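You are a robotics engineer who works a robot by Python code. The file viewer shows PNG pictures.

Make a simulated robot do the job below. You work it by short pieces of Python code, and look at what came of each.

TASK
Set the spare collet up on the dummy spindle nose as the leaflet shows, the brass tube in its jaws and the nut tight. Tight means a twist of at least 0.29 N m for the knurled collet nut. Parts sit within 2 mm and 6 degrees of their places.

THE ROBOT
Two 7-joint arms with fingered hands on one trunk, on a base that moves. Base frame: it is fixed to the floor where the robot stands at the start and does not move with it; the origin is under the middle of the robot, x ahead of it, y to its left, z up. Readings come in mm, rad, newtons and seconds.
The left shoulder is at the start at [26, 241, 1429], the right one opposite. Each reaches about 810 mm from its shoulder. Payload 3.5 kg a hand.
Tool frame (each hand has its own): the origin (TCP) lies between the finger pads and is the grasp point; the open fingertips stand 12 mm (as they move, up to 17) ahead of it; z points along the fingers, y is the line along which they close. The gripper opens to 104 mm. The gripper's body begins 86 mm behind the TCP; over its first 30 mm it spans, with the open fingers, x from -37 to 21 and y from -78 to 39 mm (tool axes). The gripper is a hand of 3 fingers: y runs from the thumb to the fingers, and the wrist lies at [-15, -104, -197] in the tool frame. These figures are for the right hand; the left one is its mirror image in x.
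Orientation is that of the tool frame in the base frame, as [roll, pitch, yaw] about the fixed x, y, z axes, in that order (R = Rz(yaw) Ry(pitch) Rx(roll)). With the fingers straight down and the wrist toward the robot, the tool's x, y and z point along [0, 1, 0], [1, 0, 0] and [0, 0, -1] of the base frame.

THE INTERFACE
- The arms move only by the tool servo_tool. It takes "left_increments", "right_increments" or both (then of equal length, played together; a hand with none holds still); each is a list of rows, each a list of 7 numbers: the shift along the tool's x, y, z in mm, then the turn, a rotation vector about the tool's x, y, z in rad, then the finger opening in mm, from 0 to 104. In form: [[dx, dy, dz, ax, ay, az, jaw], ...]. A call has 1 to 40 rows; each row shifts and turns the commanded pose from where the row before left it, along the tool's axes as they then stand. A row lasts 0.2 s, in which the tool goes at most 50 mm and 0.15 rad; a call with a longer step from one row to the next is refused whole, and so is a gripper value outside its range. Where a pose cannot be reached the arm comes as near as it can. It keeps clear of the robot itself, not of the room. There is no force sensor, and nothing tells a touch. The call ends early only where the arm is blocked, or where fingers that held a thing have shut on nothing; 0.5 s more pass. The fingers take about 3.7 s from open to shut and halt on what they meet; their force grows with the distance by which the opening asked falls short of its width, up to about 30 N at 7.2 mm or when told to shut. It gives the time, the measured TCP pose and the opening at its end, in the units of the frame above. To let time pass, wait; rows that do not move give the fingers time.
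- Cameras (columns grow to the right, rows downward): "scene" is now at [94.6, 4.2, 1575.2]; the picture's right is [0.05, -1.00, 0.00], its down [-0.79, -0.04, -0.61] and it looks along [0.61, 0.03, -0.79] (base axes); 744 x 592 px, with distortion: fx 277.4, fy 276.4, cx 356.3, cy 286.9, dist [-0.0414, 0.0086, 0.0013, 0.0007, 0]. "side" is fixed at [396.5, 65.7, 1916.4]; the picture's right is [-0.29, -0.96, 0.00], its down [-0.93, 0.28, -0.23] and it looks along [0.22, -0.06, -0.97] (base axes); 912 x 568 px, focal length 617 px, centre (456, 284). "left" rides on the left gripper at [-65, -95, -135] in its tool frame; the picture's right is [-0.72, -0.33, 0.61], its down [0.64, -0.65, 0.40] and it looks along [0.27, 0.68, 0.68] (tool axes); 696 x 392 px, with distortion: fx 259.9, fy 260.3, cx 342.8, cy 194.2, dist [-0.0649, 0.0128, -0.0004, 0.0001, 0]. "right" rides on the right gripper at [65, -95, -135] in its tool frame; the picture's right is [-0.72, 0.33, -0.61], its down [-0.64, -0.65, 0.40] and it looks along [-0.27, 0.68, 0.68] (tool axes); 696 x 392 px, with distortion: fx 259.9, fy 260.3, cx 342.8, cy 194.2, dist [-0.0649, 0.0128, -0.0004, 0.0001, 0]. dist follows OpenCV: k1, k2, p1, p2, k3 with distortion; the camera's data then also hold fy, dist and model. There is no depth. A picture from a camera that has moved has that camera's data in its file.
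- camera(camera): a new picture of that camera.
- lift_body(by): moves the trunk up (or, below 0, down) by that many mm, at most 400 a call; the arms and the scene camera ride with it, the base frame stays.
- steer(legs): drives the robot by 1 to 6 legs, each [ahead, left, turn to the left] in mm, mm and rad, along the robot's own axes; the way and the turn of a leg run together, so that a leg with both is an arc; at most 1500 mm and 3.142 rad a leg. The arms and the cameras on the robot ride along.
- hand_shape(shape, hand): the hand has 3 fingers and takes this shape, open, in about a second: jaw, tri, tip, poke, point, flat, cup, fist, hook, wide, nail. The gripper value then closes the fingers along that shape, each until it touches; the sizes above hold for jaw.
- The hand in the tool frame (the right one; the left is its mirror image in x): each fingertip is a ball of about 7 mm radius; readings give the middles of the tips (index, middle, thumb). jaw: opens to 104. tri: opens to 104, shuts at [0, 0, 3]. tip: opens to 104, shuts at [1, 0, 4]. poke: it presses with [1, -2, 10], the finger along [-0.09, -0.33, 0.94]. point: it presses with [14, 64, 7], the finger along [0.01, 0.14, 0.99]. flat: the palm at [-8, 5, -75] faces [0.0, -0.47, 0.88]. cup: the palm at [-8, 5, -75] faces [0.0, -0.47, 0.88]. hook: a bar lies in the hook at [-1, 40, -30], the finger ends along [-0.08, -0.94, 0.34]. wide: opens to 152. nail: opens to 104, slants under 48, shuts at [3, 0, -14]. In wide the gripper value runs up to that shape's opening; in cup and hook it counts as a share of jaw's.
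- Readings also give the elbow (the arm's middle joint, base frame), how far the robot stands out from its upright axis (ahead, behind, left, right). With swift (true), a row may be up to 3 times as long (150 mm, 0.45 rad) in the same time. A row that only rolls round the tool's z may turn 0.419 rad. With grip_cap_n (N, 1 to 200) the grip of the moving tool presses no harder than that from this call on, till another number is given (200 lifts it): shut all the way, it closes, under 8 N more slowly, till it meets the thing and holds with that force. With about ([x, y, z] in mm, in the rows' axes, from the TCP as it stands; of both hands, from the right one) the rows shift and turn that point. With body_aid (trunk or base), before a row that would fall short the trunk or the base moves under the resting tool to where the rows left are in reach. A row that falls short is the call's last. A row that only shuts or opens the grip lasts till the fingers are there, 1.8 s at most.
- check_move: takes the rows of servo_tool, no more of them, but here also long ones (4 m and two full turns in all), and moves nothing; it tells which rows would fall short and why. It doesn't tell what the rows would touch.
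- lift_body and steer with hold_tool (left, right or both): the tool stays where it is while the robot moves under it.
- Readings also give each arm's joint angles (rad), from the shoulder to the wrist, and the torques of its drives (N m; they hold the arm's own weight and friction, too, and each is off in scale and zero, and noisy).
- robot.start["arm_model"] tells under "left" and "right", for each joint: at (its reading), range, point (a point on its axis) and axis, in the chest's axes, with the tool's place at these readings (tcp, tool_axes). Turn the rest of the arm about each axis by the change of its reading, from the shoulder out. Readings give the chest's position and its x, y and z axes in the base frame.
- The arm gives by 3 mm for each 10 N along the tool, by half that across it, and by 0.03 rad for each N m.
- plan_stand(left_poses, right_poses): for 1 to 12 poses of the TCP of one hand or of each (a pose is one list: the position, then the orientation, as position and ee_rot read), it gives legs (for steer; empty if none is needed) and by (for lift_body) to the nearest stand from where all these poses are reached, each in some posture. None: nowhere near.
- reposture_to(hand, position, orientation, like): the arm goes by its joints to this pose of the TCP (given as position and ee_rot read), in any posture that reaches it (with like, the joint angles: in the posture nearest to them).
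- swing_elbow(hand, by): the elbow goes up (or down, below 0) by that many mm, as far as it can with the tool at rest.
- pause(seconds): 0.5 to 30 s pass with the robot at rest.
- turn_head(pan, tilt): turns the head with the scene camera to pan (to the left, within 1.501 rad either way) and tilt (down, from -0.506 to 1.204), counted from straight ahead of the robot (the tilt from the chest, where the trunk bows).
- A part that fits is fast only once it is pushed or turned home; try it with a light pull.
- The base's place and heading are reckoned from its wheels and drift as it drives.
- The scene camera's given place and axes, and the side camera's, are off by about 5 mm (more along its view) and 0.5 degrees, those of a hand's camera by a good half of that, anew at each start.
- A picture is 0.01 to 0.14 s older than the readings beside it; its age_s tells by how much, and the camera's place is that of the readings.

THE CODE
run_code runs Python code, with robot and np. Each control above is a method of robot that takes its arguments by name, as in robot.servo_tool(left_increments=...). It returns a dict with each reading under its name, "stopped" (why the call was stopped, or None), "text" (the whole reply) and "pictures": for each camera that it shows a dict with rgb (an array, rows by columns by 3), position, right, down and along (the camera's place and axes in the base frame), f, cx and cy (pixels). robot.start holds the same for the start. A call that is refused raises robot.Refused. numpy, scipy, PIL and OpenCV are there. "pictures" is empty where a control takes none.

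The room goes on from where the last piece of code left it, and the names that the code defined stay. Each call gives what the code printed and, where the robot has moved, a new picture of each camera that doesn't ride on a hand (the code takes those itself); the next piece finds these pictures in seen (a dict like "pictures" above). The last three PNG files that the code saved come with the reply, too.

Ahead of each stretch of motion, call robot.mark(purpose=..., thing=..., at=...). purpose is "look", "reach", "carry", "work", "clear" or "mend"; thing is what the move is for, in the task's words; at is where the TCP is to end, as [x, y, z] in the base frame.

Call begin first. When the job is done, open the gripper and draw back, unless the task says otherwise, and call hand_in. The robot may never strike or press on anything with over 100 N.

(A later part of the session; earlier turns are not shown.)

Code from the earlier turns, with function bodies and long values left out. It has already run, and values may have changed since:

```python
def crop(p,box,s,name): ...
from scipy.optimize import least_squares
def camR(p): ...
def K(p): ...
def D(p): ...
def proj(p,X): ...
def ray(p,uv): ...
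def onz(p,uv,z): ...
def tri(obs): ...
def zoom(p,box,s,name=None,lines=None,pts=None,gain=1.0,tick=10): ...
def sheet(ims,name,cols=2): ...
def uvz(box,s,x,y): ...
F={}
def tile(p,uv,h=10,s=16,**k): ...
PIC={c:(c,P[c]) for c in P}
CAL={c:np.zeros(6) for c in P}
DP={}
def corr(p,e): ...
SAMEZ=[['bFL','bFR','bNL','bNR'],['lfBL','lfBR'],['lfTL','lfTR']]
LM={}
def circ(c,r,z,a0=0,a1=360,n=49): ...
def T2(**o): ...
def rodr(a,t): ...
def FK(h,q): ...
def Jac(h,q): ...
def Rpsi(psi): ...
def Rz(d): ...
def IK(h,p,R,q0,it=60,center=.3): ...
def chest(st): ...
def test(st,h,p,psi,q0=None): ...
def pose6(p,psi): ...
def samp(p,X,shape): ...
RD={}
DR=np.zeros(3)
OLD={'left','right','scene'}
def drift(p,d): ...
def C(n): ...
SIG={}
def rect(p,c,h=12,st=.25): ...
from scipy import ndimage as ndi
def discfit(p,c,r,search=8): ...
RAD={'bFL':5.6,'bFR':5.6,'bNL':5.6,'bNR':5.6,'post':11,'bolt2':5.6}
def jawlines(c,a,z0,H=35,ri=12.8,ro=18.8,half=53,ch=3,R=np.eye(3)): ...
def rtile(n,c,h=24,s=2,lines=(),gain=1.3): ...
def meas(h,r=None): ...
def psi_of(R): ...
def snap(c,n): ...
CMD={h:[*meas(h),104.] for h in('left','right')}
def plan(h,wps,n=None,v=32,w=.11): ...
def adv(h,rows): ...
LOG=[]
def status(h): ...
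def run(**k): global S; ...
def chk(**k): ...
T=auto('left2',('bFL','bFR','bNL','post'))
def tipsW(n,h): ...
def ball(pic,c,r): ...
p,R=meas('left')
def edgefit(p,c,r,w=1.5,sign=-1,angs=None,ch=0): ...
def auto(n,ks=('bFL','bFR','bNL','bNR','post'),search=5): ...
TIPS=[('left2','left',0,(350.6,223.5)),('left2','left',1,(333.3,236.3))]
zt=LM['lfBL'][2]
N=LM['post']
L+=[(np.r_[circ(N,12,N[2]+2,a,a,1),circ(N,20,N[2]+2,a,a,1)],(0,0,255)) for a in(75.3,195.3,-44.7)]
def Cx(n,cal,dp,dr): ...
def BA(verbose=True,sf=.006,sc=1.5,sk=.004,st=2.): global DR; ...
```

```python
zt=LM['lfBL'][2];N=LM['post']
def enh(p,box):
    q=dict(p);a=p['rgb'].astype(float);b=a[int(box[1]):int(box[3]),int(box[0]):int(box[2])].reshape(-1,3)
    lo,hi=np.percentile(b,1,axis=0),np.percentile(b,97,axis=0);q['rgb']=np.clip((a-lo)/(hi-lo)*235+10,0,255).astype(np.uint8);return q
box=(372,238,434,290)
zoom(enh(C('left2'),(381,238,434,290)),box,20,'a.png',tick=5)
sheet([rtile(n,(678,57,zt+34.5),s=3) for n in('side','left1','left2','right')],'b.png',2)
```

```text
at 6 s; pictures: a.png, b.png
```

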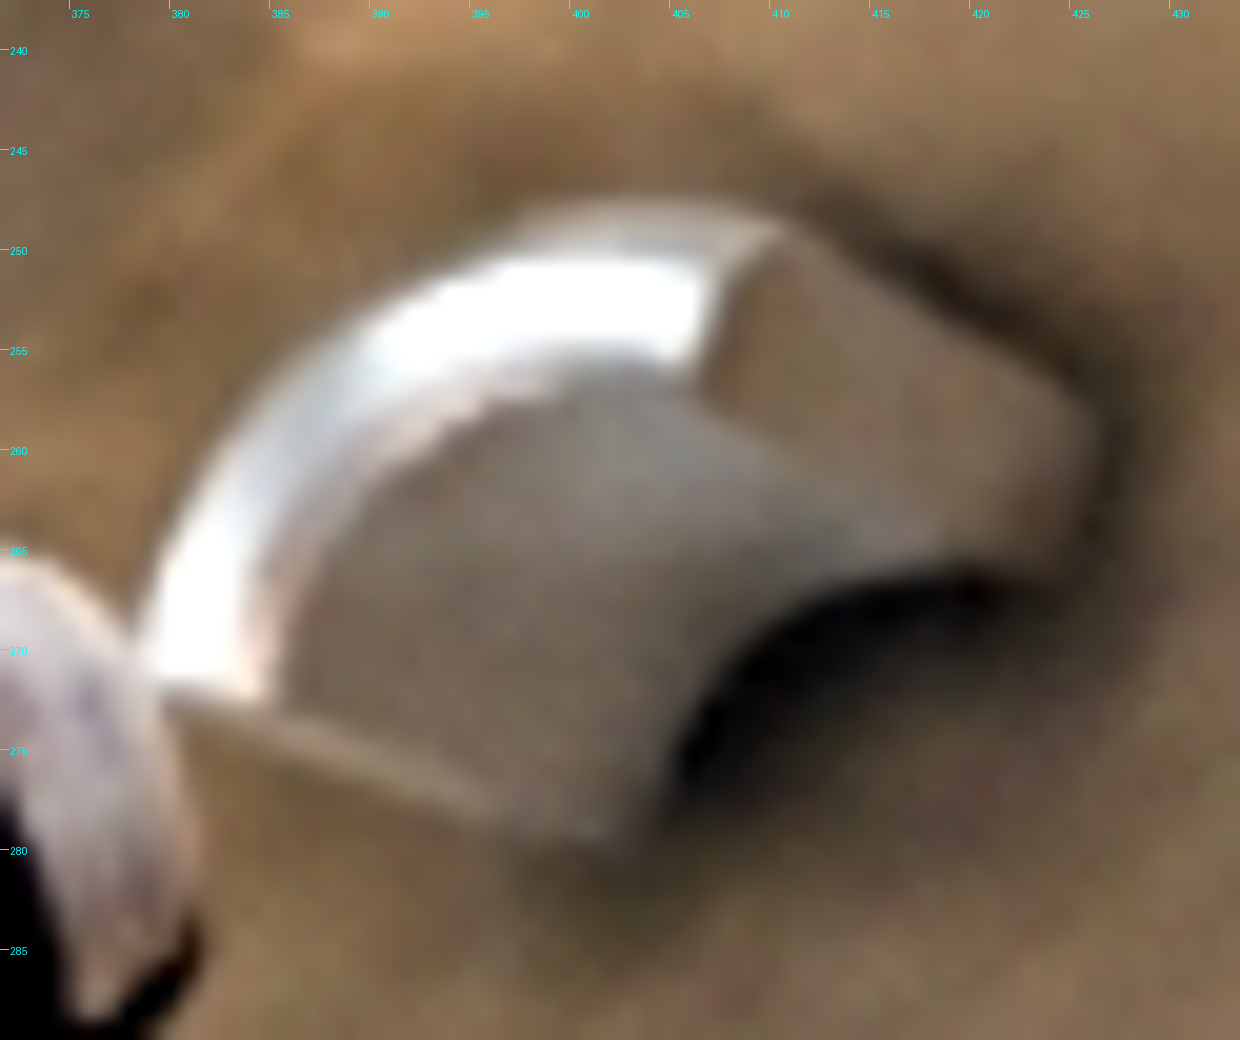

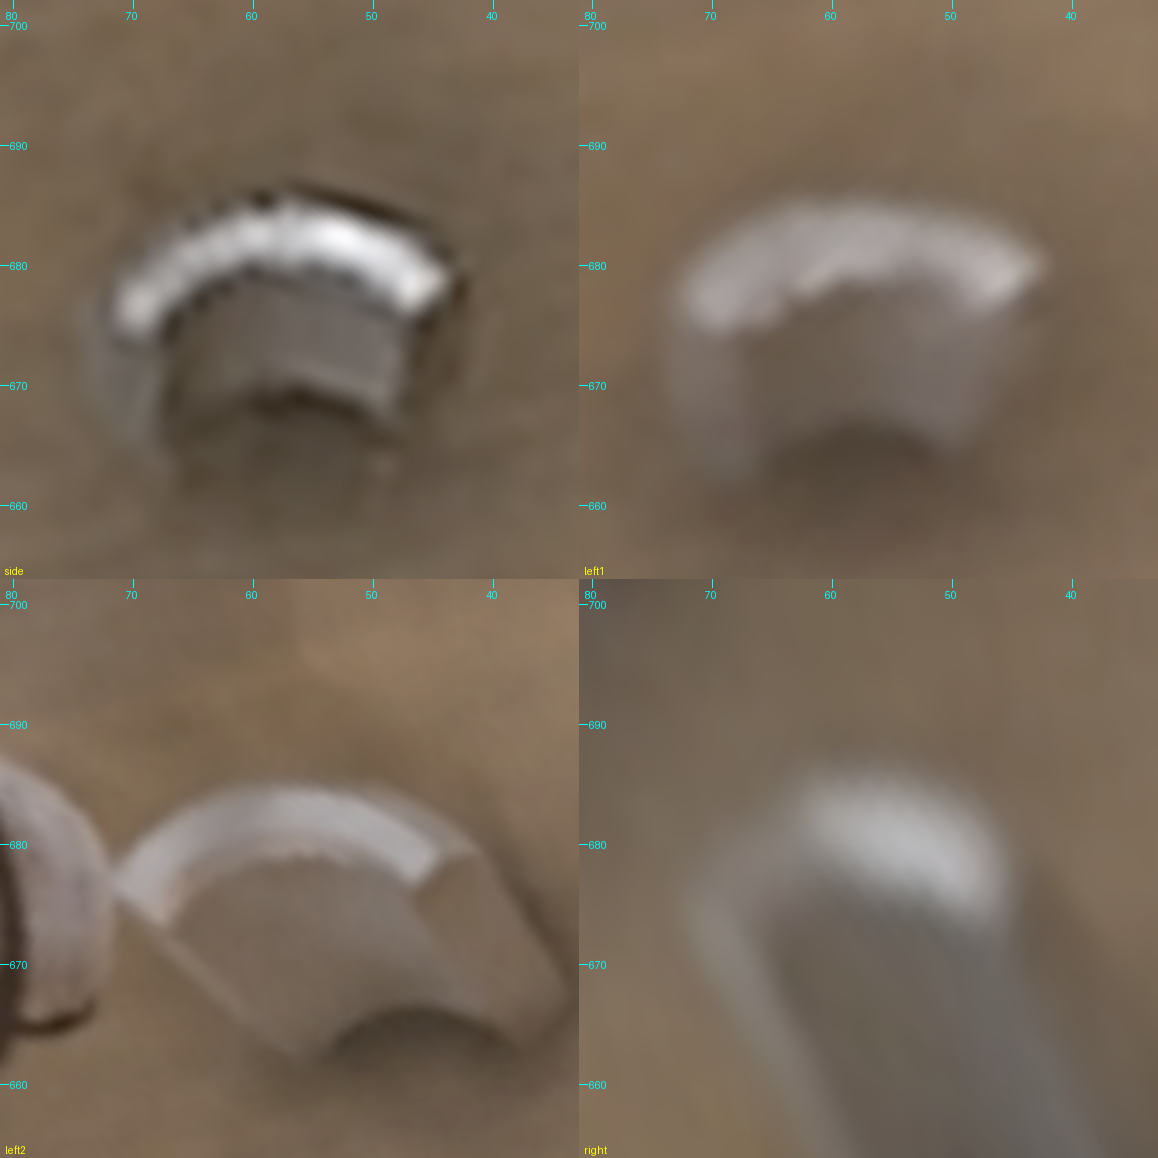

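```python
JP=dict(ri=12.8,r2=14.,r3=17.5,ro=19.5,H=34.5,ci=1.5,co=2.5,half=52.)
def prof(J): return [(J['ri'],0),(J['ri'],J['H']-J['ci']),(J['r2'],J['H']),(J['r3'],J['H']),(J['ro'],J['H']-J['co']),(J['ro'],0)]
def jcurves(pose,J=None):
    J=J or JP;o,R=pose;d={}
    for i,(r,z) in enumerate(prof(J)):
        c=circ((0,0),r,z,-J['half'],J['half'],27)@R.T+o;d[str(i)]=c;d['%dA'%i]=c[:1];d['%dB'%i]=c[-1:]
    for e in 'AB': d['i'+e]=np.r_[d['0'+e],d['1'+e]];d['o'+e]=np.r_[d['4'+e],d['5'+e]];d['t'+e]=(d['2'+e]+d['3'+e])/2
    d['t']=(d['2']+d['3'])/2
    return d
def jlines(pose):
    d=jcurves(pose);return [d[k] for k in '02345']+[np.concatenate([d[k+e] for k in '0123450']) for e in 'AB']
def cres(pic,cv,uv):
    U=proj(pic,cv)
    if len(U)==1: return list(U[0]-uv)
    a,b=U[:-1],U[1:];d=b-a;t=np.clip(((uv-a)*d).sum(1)/(d*d).sum(1),0,1);e=a+t[:,None]*d-uv;i=np.linalg.norm(e,axis=1).argmin()
    return [(e[i,0]*d[i,1]-e[i,1]*d[i,0])/np.linalg.norm(d[i])]
def clicks(n,box,s,d): return [(n,k,uvz(box,s,*p)) for k,v in d.items() for p in (v if isinstance(v,list) else [v])]
ob=clicks('left2',(372,238),20,{'2A':(693,372),'3A':(725,272),'4A':(790,228),'5A':(1105,415),'0A':(1058,590),'1A':(705,408),'3B':(155,685),'2B':(235,697),'1B':(268,708),'0B':(640,862),'5B':(520,835),
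'0':[(665,770),(720,670),(800,605),(900,575),(980,572)],'3':[(165,570),(230,440),(330,335),(450,275),(560,252),(650,255)],'2':[(250,600),(300,490),(400,395),(500,352),(600,345)],'1':[(290,620),(350,510),(440,437),(540,400)],'4':[(560,203),(660,196),(740,208)]})
ob+=[('side',k,proj(C('side'),(*xy,zt+34.5))[0]) for k,xy in(('tB',(674.7,70.5)),('tA',(677.3,44.8)),('t',(682.3,57)),('t',(682,51)),('t',(680.3,65)))]
keys=list(JP);CC={n:C(n) for n in PIC}
def f(x):
    J=dict(zip(keys,x[4:]));d=jcurves((x[:3],Rz(x[3])),J)
    return np.r_[sum([cres(CC[n],d[k],uv) for n,k,uv in ob],[]),(x[2]-zt)*.5,(J['ri']-12.9)*2]
s=least_squares(f,[666,56,zt,7]+[JP[k] for k in keys]);print(s.x[:4],dict(zip(keys,s.x[4:].round(2))),s.fun.std())
JP=dict(zip(keys,s.x[4:]));J2=(s.x[:3],Rz(s.x[3]))
sheet([zoom(enh(C('left2'),(381,238,434,290)),box,11,lines=jlines(J2)),zoom(C('side'),(396,245,426,275),19,gain=1.3,lines=jlines(J2)),zoom(C('left1'),(432,244,464,276),18,gain=1.3,lines=jlines(J2)),zoom(C('right'),(203,55,235,87),18,gain=1.3,lines=jlines(J2))],'a.png')
# nose inner dimensions
nb=clicks('left2',(556,90),9,{'fl':[(200,545),(290,440),(440,372),(850,380),(980,455),(1075,580)],'pb':[(440,765),(600,803),(760,770),(825,730)],'rim':[(147,500),(230,320),(450,195),(720,152),(1000,205),(1200,350),(1225,490),(1100,660),(850,775),(600,810),(350,755),(200,640)]})
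for k in('fl','pb','rim'):
    s=least_squares(lambda x:sum([cres(CC[n],circ(N,x[0],x[1],n=145),uv) for n,kk,uv in nb if kk==k],[]),[19 if k!='pb' else 11,900 if k!='rim' else 912]);print(k,s.x,s.x[1]-zt,s.fun.std())
print(np.degrees(np.arctan2(*(LM['bFL']+LM['bFR']-LM['bNL']-LM['bNR'])[1::-1])))
```

```text
[667.037  56.745 866.502   5.796] {'ri': np.float64(12.88), 'r2': np.float64(13.79), 'r3': np.float64(17.5), 'ro': np.float64(20.13), 'H': np.float64(34.78), 'ci': np.float64(2.11), 'co': np.float64(2.71), 'half': np.float64(54.13)} 0.29023803473890347
fl [ 20.509 894.555] 28.27654377518968 0.3760892206748478
pb [ 13.719 897.12 ] 30.841205231269555 0.5176395045435309
rim [ 21.901 912.513] 46.234758261178285 0.30983857320769265
15.173645098567345
at 6 s; pictures: a.png
```

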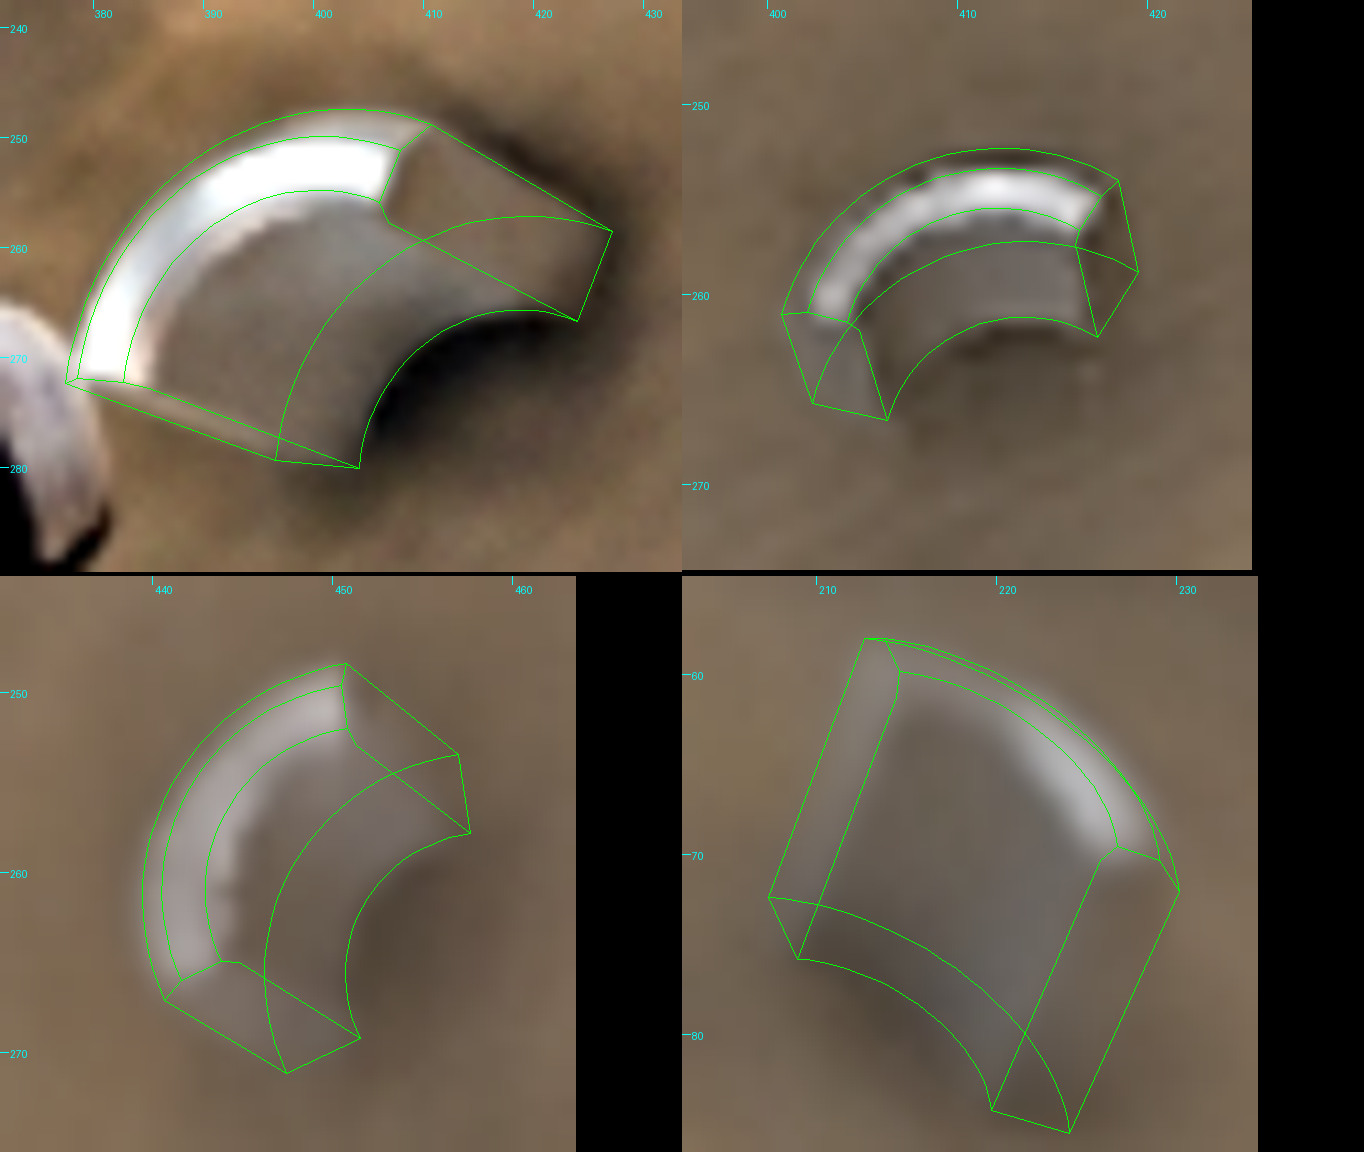

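```python
def sync(h): CMD[h][:2]=meas(h)
sync('left')
def graspJ(J,dx=.5,dy=16.8,dz=31.3):
    o,R=J;return o+R@[dy,-dx,dz],np.degrees(np.arctan2(R[1,0],R[0,0]))
g,a=graspJ(J2);print(g,a)
robot.mark(purpose="reach",thing="first collet jaw",at=g.tolist())
run(left=plan('left',[(g+[0,0,20],a,20),(g,a,17)],n=6))
snap('left','left3')
def showtips(n,h,extra=[],box=(320,205,420,295),s=12,name='a.png',gain=1.5):
    return zoom(C(n),box,s,name,gain=gain,lines=[(ball(C(n),c,7),(255,0,0)) for c in tipsW(n,h)]+extra,tick=5)
showtips('left3','left',jlines(J2))
print((tipsW('left3','left')-J2[0])@J2[1])
zoom(C('left3'),(0,0,696,392),2,'b.png',tick=50,pts=list(LM.values()))
```

```text
[683.802  57.944 897.802] 5.795734233947623
left t 7.3 pos [682.3  55.3 896.7] psi 5.7 z [-0.002  0.004 -1.   ] err [-1.5 -2.6 -1.1] [ 0.22  0.11 -0.11] gap 16.1 
  tips [[-6.3, 15.1, 4.8], [11.6, 14.7, 3.8], [0.6, -16.2, 2.6]] q [0.234, 0.178, -0.672, 1.438, -0.325, -1.232, 1.208] 
  tau [7.55, -1.1, 2.12, 5.08, -0.32, 0.33, -0.04] elbow [420.0, 283.8, 1141.6] chest [221.5, 64.3, 1428.5]
[[30.119 -9.289 25.349]
 [29.755  8.607 26.421]
 [-1.164 -2.337 27.626]]
at 7 s; pictures: scene, side, a.png, b.png
```

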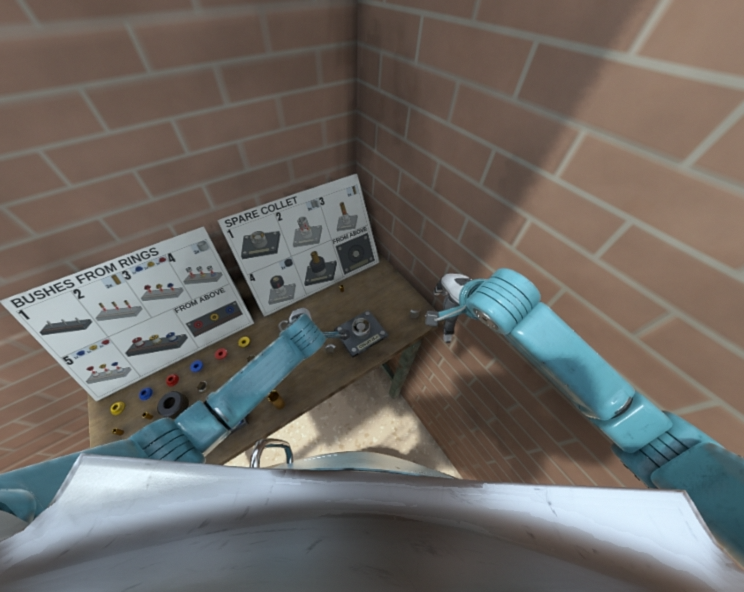

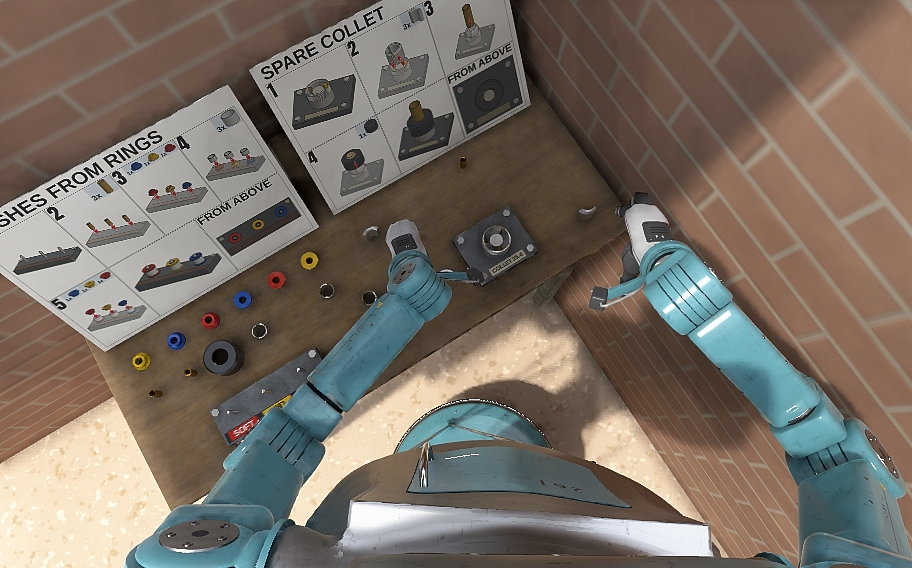

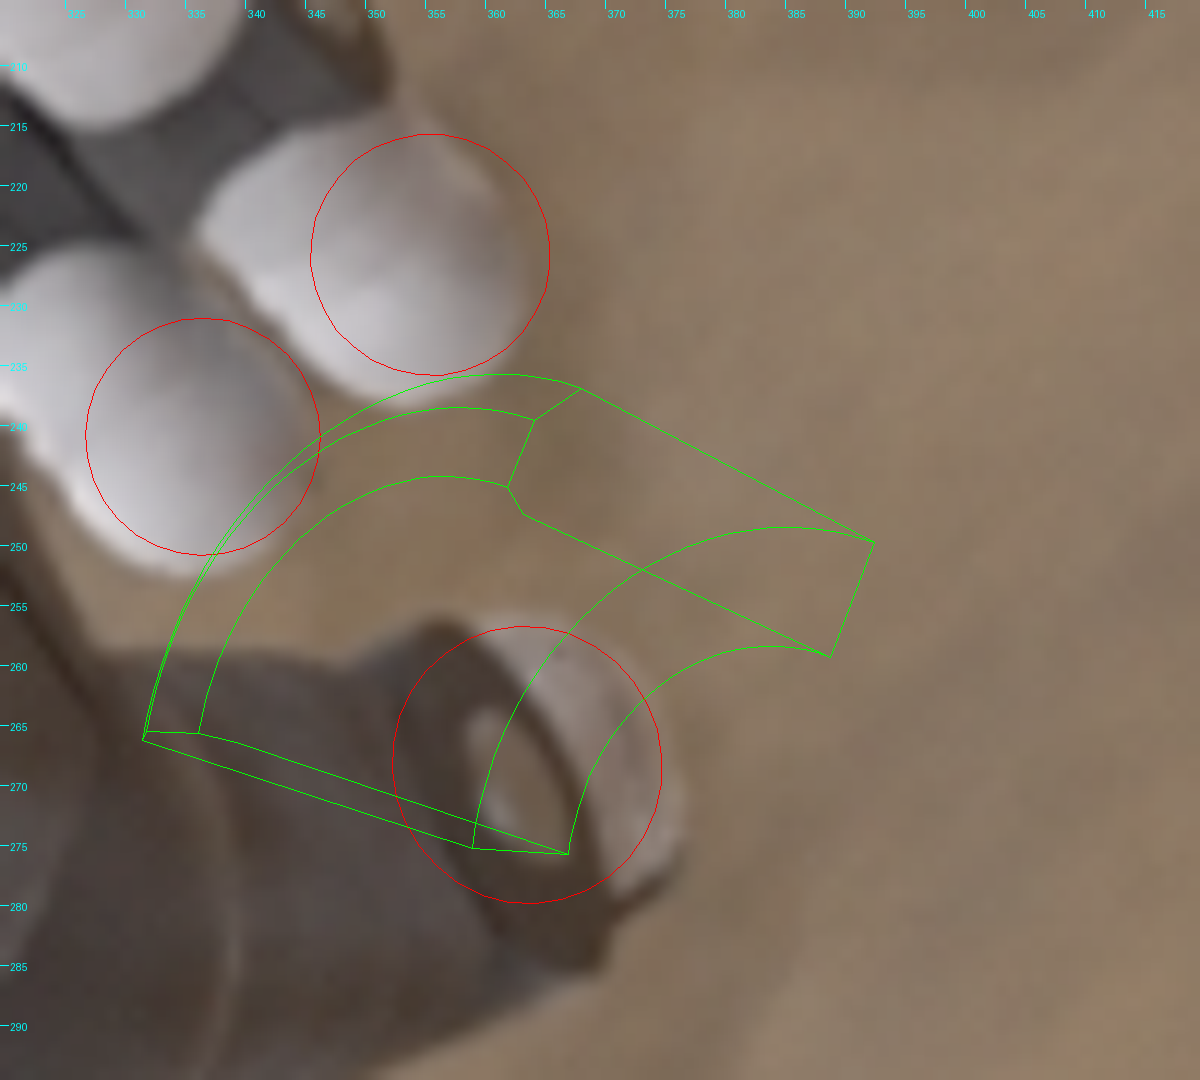

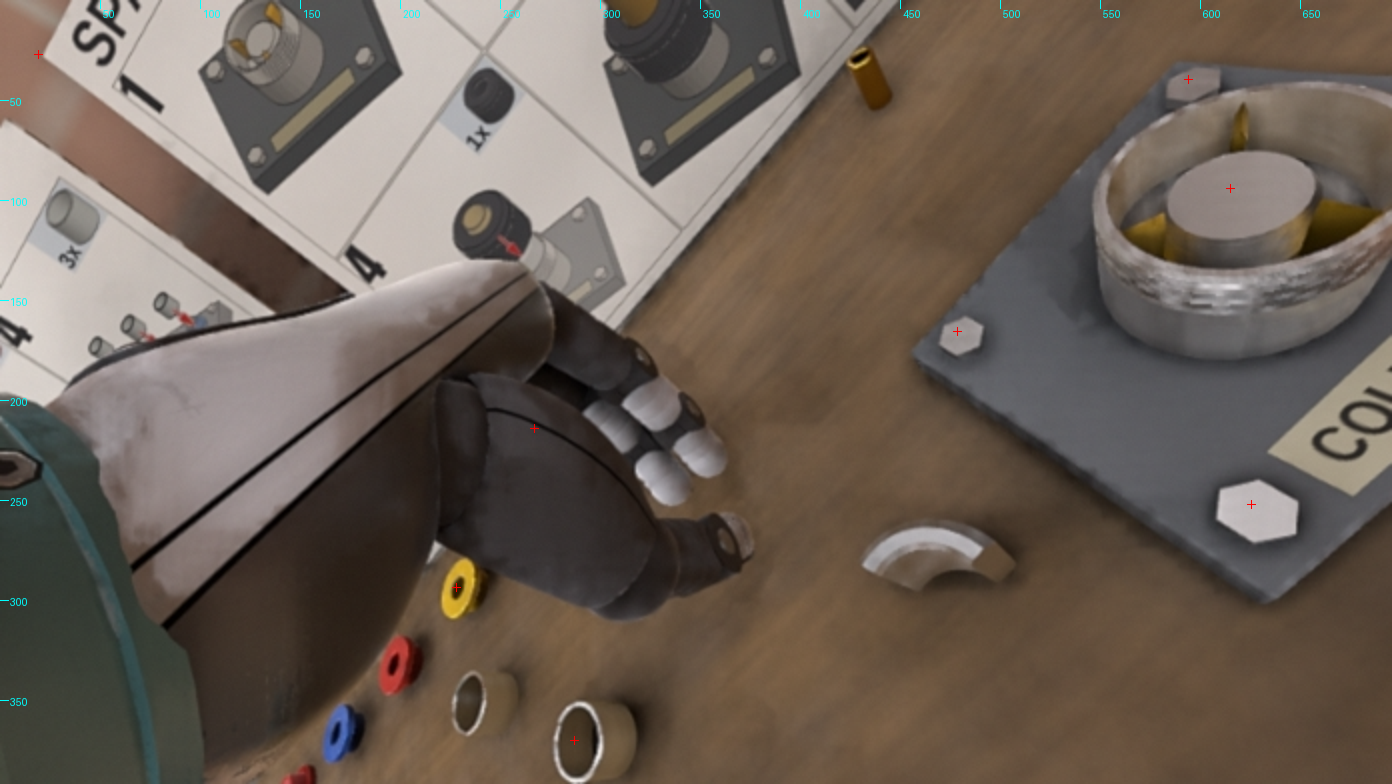

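```python
for l in LOG: print(l['right_position'],l['right_ee_rot'],l['right_fingertips'],l['robot x, y, heading'],l['chest position'],l['left_position'],l['left_ee_rot'])
snap('right','right3');snap('side','side3');snap('left','left3b')
for n in('right1','right2','right3','left3','left3b'): print(n,PIC[n][1]['position'],PIC[n][1]['along'])
auto('left3',('bFL','bNL','post'));auto('right2');auto('right3')
print(onz(C('left3'),(462,268),zt+34.8))
d=np.abs(PIC['side3'][1]['rgb'].astype(int)-PIC['side1'][1]['rgb']).astype(np.uint8)
crop(d,(90,80,660,470),2,'c.png')
zoom(C('right3'),(0,0,696,392),2,'b.png',tick=50)
zoom(enh(C('left3b'),(422,250,517,305)),(422,250,517,305),14,'a.png',tick=5)
```

```text
[554.1, -236.3, 1075.6] [3.141, 0.001, 1.213] [[6.0, 58.1, 3.8], [-10.9, 58.9, 4.2], [-0.5, -59.7, 2.9]] [218.6, 64.5, -0.359] [221.8, 64.6, 1428.5] [680.5, 64.3, 944.8] [-3.141, -0.002, 1.698]
[553.9, -236.6, 1075.7] [3.141, 0.001, 1.213] [[6.0, 58.1, 3.8], [-10.9, 58.9, 4.2], [-0.5, -59.7, 2.9]] [218.5, 64.4, -0.359] [221.5, 64.3, 1428.5] [682.3, 55.3, 896.7] [-3.14, -0.004, 1.67]
right1 [ 486.7 -142.4 1210.8] [ 0.546 -0.492 -0.678]
right2 [ 488.3 -142.  1209.1] [ 0.546 -0.492 -0.678]
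right3 [ 488.1 -142.3 1209.2] [ 0.546 -0.492 -0.678]
left3 [ 593.3  -18.4 1032.6] [ 0.652  0.337 -0.679]
left3b [ 593.3  -18.4 1032.6] [ 0.652  0.337 -0.679]
left3 bFL [480.  167.5] [-1.8   0.04] r 5.92
left3 bNL [627.6 254.9] [-1.29  0.25] r 5.96
left3 post [617.4  96.7] [-1.71  0.48] r 11.13
right2 bFL [ 97.2 128.7] [-1.15 -0.36] r 5.99
right2 bFR [189.3 148.2] [-0.92  0.04] r 5.99
right2 bNL [ 80.4 188.8] [-0.53 -0.37] r 6.05
right2 bNR [184.1 200.4] [-0.35  0.05] r 6.04
right2 post [143.4 155. ] [-0.64  0.08] r 11.29
right3 bFL [ 97.1 128.6] [-1.07 -0.4 ] r 5.99
right3 bFR [189.  148.1] [-0.84  0.24] r 5.99
right3 bNL [ 80.3 188.6] [-0.4  -0.45] r 6.04
right3 bNR [183.9 200.2] [-0.19  0.04] r 6.08
right3 post [143.3 154.9] [-0.59  0.07] r 11.31
[636.068   1.685 901.079]
at 7 s; pictures: c.png, b.png, a.png
```

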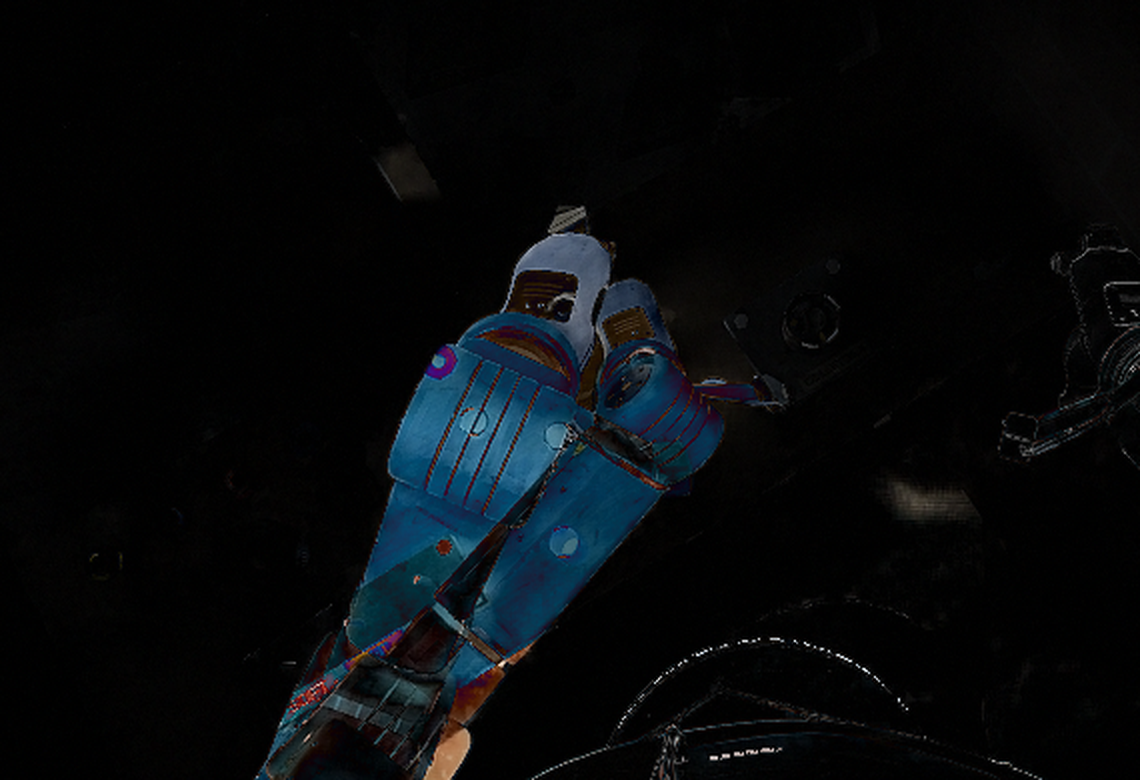

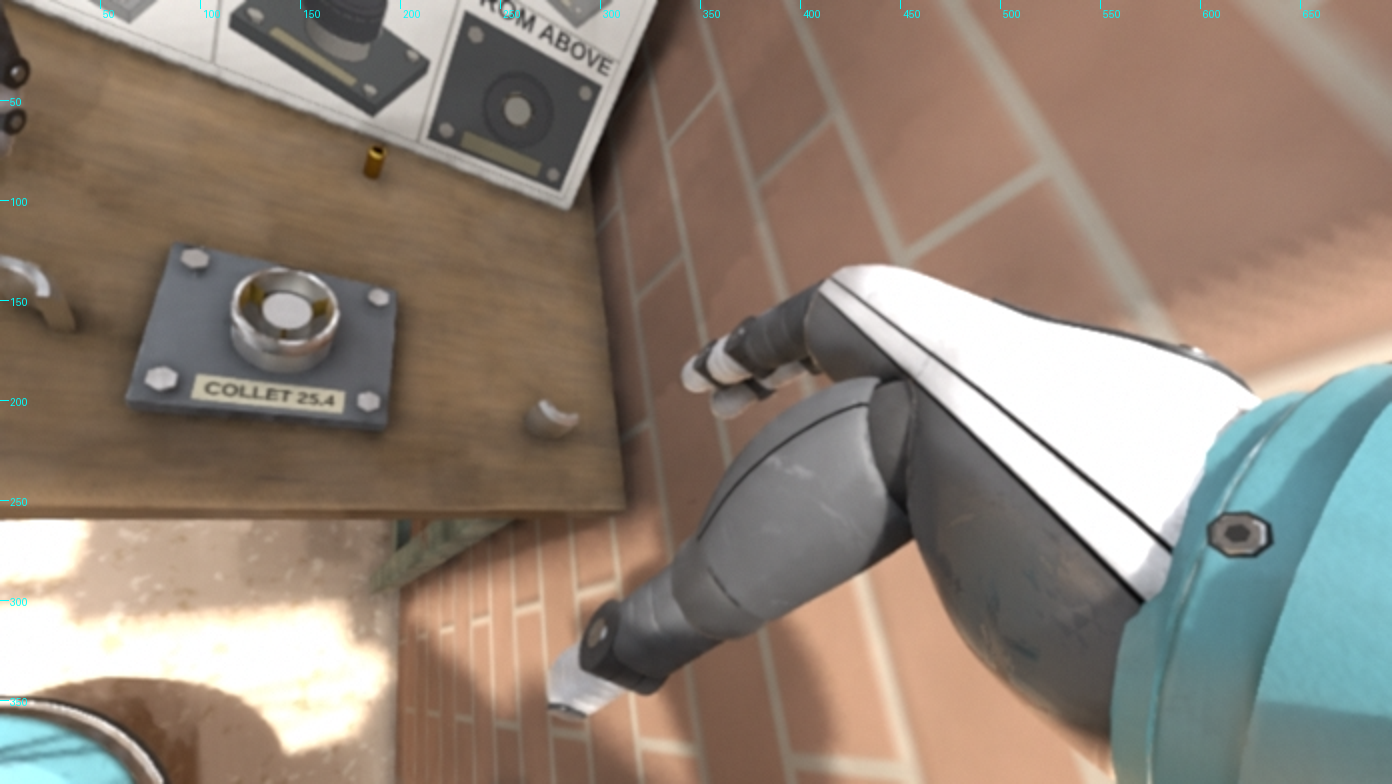

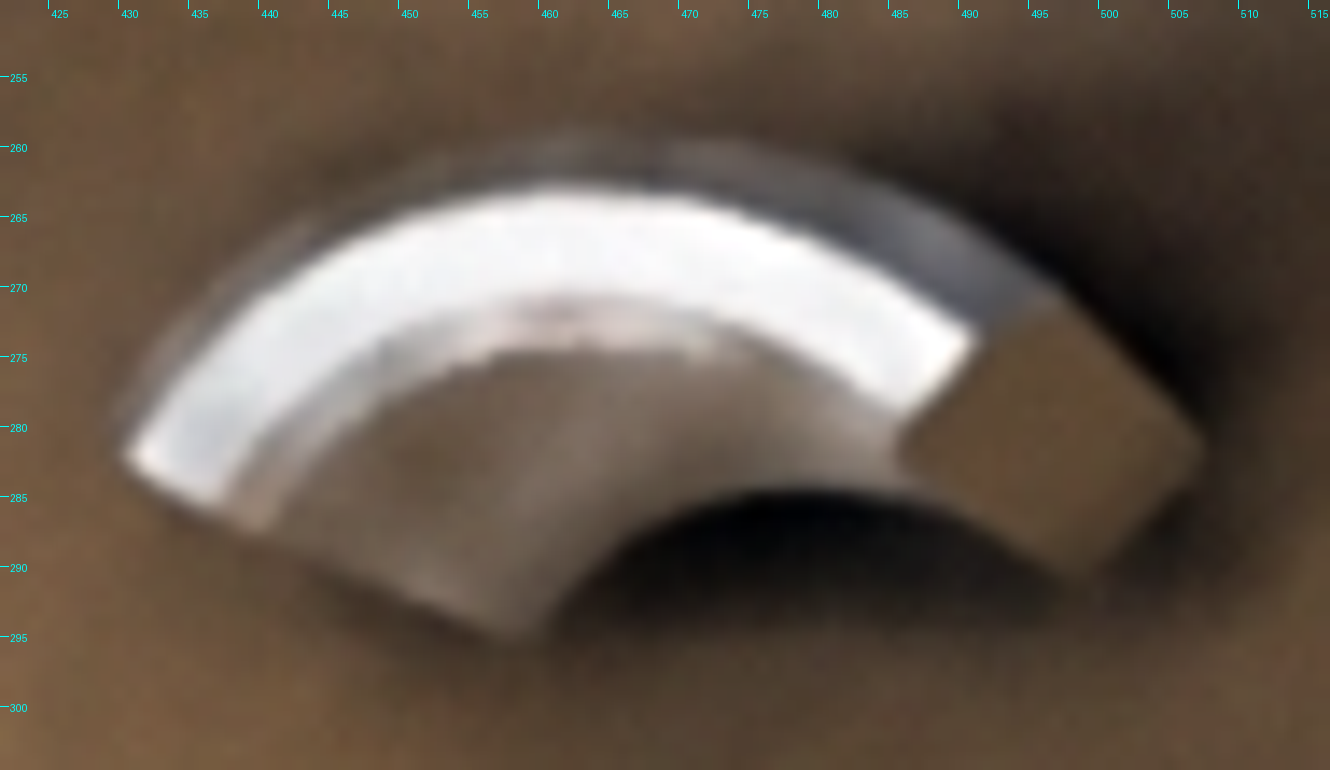

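```python
PIC['left3']=PIC['left3b']
c,r_=edgefit(C('left3'),LM['ring1']+[-1.5,0,0],10.3,sign=1);print(c-LM['ring1'],r_);F['ring1']['left3']=proj(C('left3'),c)[0]
c,r_=edgefit(C('left2'),LM['ring1'],10.3,sign=1);print(c-LM['ring1'],r_);F['ring1']['left2']=proj(C('left2'),c)[0]
TIPS+=[('left3','left',0,uvz((320,205),12,405,287)),('left3','left',1,uvz((320,205),12,183,459))]
BA(False);zt=LM['lfBL'][2];N=LM['post'];print({n:DP[n][:3] for n in DP})
ob=clicks('left3',(422,250),14,{'2A':(902,415),'3A':(978,337),'4A':(1058,286),'5A':(1212,447),'0A':(1080,590),'1A':(893,462),'3B':(122,463),'2B':(213,508),'1B':(262,535),'0B':(535,650),'4B':(100,443),
'0':[(580,570),(680,508),(800,487),(920,500),(1000,535)],'3':[(200,355),(330,248),(450,200),(570,187),(700,200),(850,255)],'2':[(290,412),(400,333),(560,293),(700,312),(820,362)],'4':[(300,228),(450,150),(600,128),(750,143),(900,188),(1000,243)]})
CC={n:C(n) for n in PIC}
def f(x):
    J=dict(zip(keys,x[4:]));d=jcurves((x[:3],Rz(x[3])),J)
    return np.r_[sum([cres(CC[n],d[k],uv) for n,k,uv in ob],[]),(x[2]-zt)*2,(J['H']-35)*2,(J['ci']-2)*.5,(J['co']-2.7)*.5]
s=least_squares(f,[620,0,zt,7]+[JP[k] for k in keys]);print(s.x[:4],{k:float(v) for k,v in zip(keys,s.x[4:].round(2))},s.fun.std())
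JP=dict(zip(keys,s.x[4:]));J2=(s.x[:3],Rz(s.x[3]))
sheet([zoom(enh(C('left3'),(422,250,517,305)),(422,250,517,305),9,lines=jlines(J2)),zoom(C('right3'),(0,120,50,175),9,lines=jlines(J2))],'a.png')
```

```text
[-0.535 -0.947  0.   ] 10.805149952974679
[0.531 0.312 0.   ] 10.772766834169797
chi2 59.975592402681905 157 drift [-4.212 -2.707 -0.003]
scene [-0.632 -0.279  0.104] [ 0.193  0.123 -0.017] [-0.001 -0.636  0.6   -0.   ] sd [2.3 2.3 3.8] [0.2  0.21 0.14] [0.004 1.09  1.016 0.004]
right [ 1.736 -1.078  0.675] [-0.049  0.159  0.043] [ 0.001 -0.542  0.071 -0.   ] sd [1.4 1.2 2. ] [0.16 0.15 0.12] [0.004 0.938 0.882 0.002]
left [-0.872 -1.459  5.945] [0.002 0.017 0.029] [ 0.001 -0.794  0.128  0.   ] sd [0.8 0.7 1.9] [0.14 0.14 0.11] [0.003 0.805 0.706 0.002]
side [ 0.707  1.327 -1.78 ] [-0.212 -0.04  -0.032] [-0.003 -0.101 -0.8   -0.   ] sd [2.6 2.8 4.6] [0.18 0.18 0.15] [0.004 1.393 1.377 0.   ]
post [665.1 -92.3 905.3] sd [1.2 0.9 1.7] maxres 0.28
tubeTop [538.2 158.2 932.6] sd [1.1 1.1 1.6] maxres 0.19
lfBL [804.9 167.4 864. ] sd [1.8 1.4 2.1] maxres 0.52
tips [array([-0.1,  0.5]), array([-2.2,  0.2]), array([ 1.5, -2.1]), array([ 1. , -1.2])]
{'left': array([-0.119, -0.172,  0.028]), 'right': array([-0.084,  0.087, -0.045]), 'scene': array([ 0.009,  0.082, -0.006]), 'left1': array([ 0.074,  0.11 , -0.028]), 'right1': array([-0.03 ,  0.038,  0.15 ]), 'scene1': array([-0.014, -0.084,  0.006]), 'left2': array([0.298, 0.484, 0.045]), 'left3': array([-0.276, -0.367, -0.013]), 'right2': array([ 0.067, -0.091, -0.019]), 'right3': array([ 0.082, -0.056, -0.081])}
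[624.313   8.723 863.996 -19.126] {'ri': 13.06, 'r2': 14.12, 'r3': 17.68, 'ro': 20.48, 'H': 34.97, 'ci': 2.3, 'co': 3.67, 'half': 52.93} 0.23919749517989378
at 7 s; pictures: a.png
```

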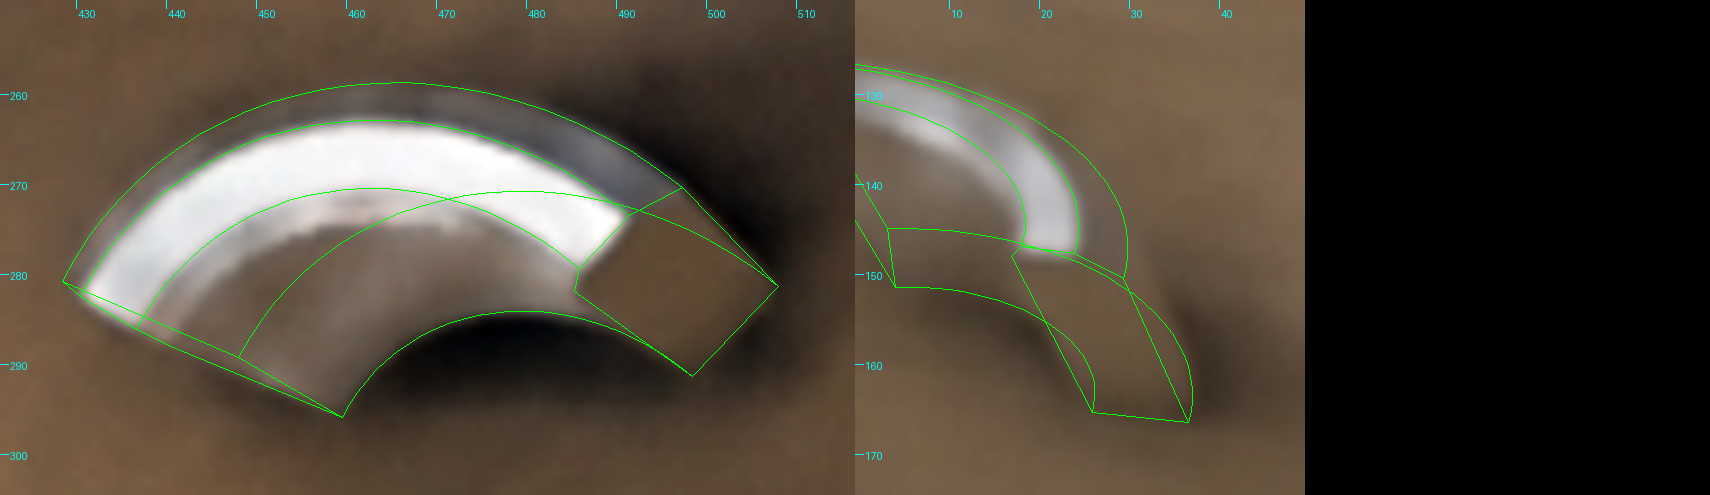

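```python
sync('left')
g,a=graspJ(J2,dy=17);print(g,a)
p0=CMD['left'][0]
robot.mark(purpose="reach",thing="first collet jaw, at its new place",at=g.tolist())
run(left=plan('left',[(p0*.7+g*.3+[0,0,20],-2,17),(g+[0,0,20],a,17),(g,a,17)],n=10))
snap('left','left4');snap('right','right4')
showtips('left4','left',jlines(J2))
print((tipsW('left4','left')-J2[0])@J2[1])
zoom(C('left4'),(0,0,696,392),2,'b.png',tick=50,pts=list(LM.values()))
showtips('right4','left',jlines(J2),box=(0,70,110,190),s=8,name='c.png')
```

```text
[640.211   2.68  895.296] -19.125523531146342
left t 9.7 pos [641.6   2.5 897.9] psi -19.2 z [-0.002 -0.008 -1.   ] err [ 1.4 -0.2  2.6] [-0.44  0.12 -0.11] gap 16.3 
  tips [[-5.8, 15.7, 3.9], [11.0, 15.8, 4.2], [0.6, -16.2, 2.6]] q [0.248, 0.232, -0.824, 1.499, -0.182, -1.063, 0.951] 
  tau [6.54, -1.99, 2.92, 4.23, -0.27, 0.53, 0.0] elbow [423.0, 297.8, 1143.1] chest [221.5, 64.2, 1428.4]
[[34.062 -6.078 30.06 ]
 [34.196 10.719 29.626]
 [ 2.174  0.396 31.29 ]]
at 10 s; pictures: scene, side, a.png, b.png, c.png
```

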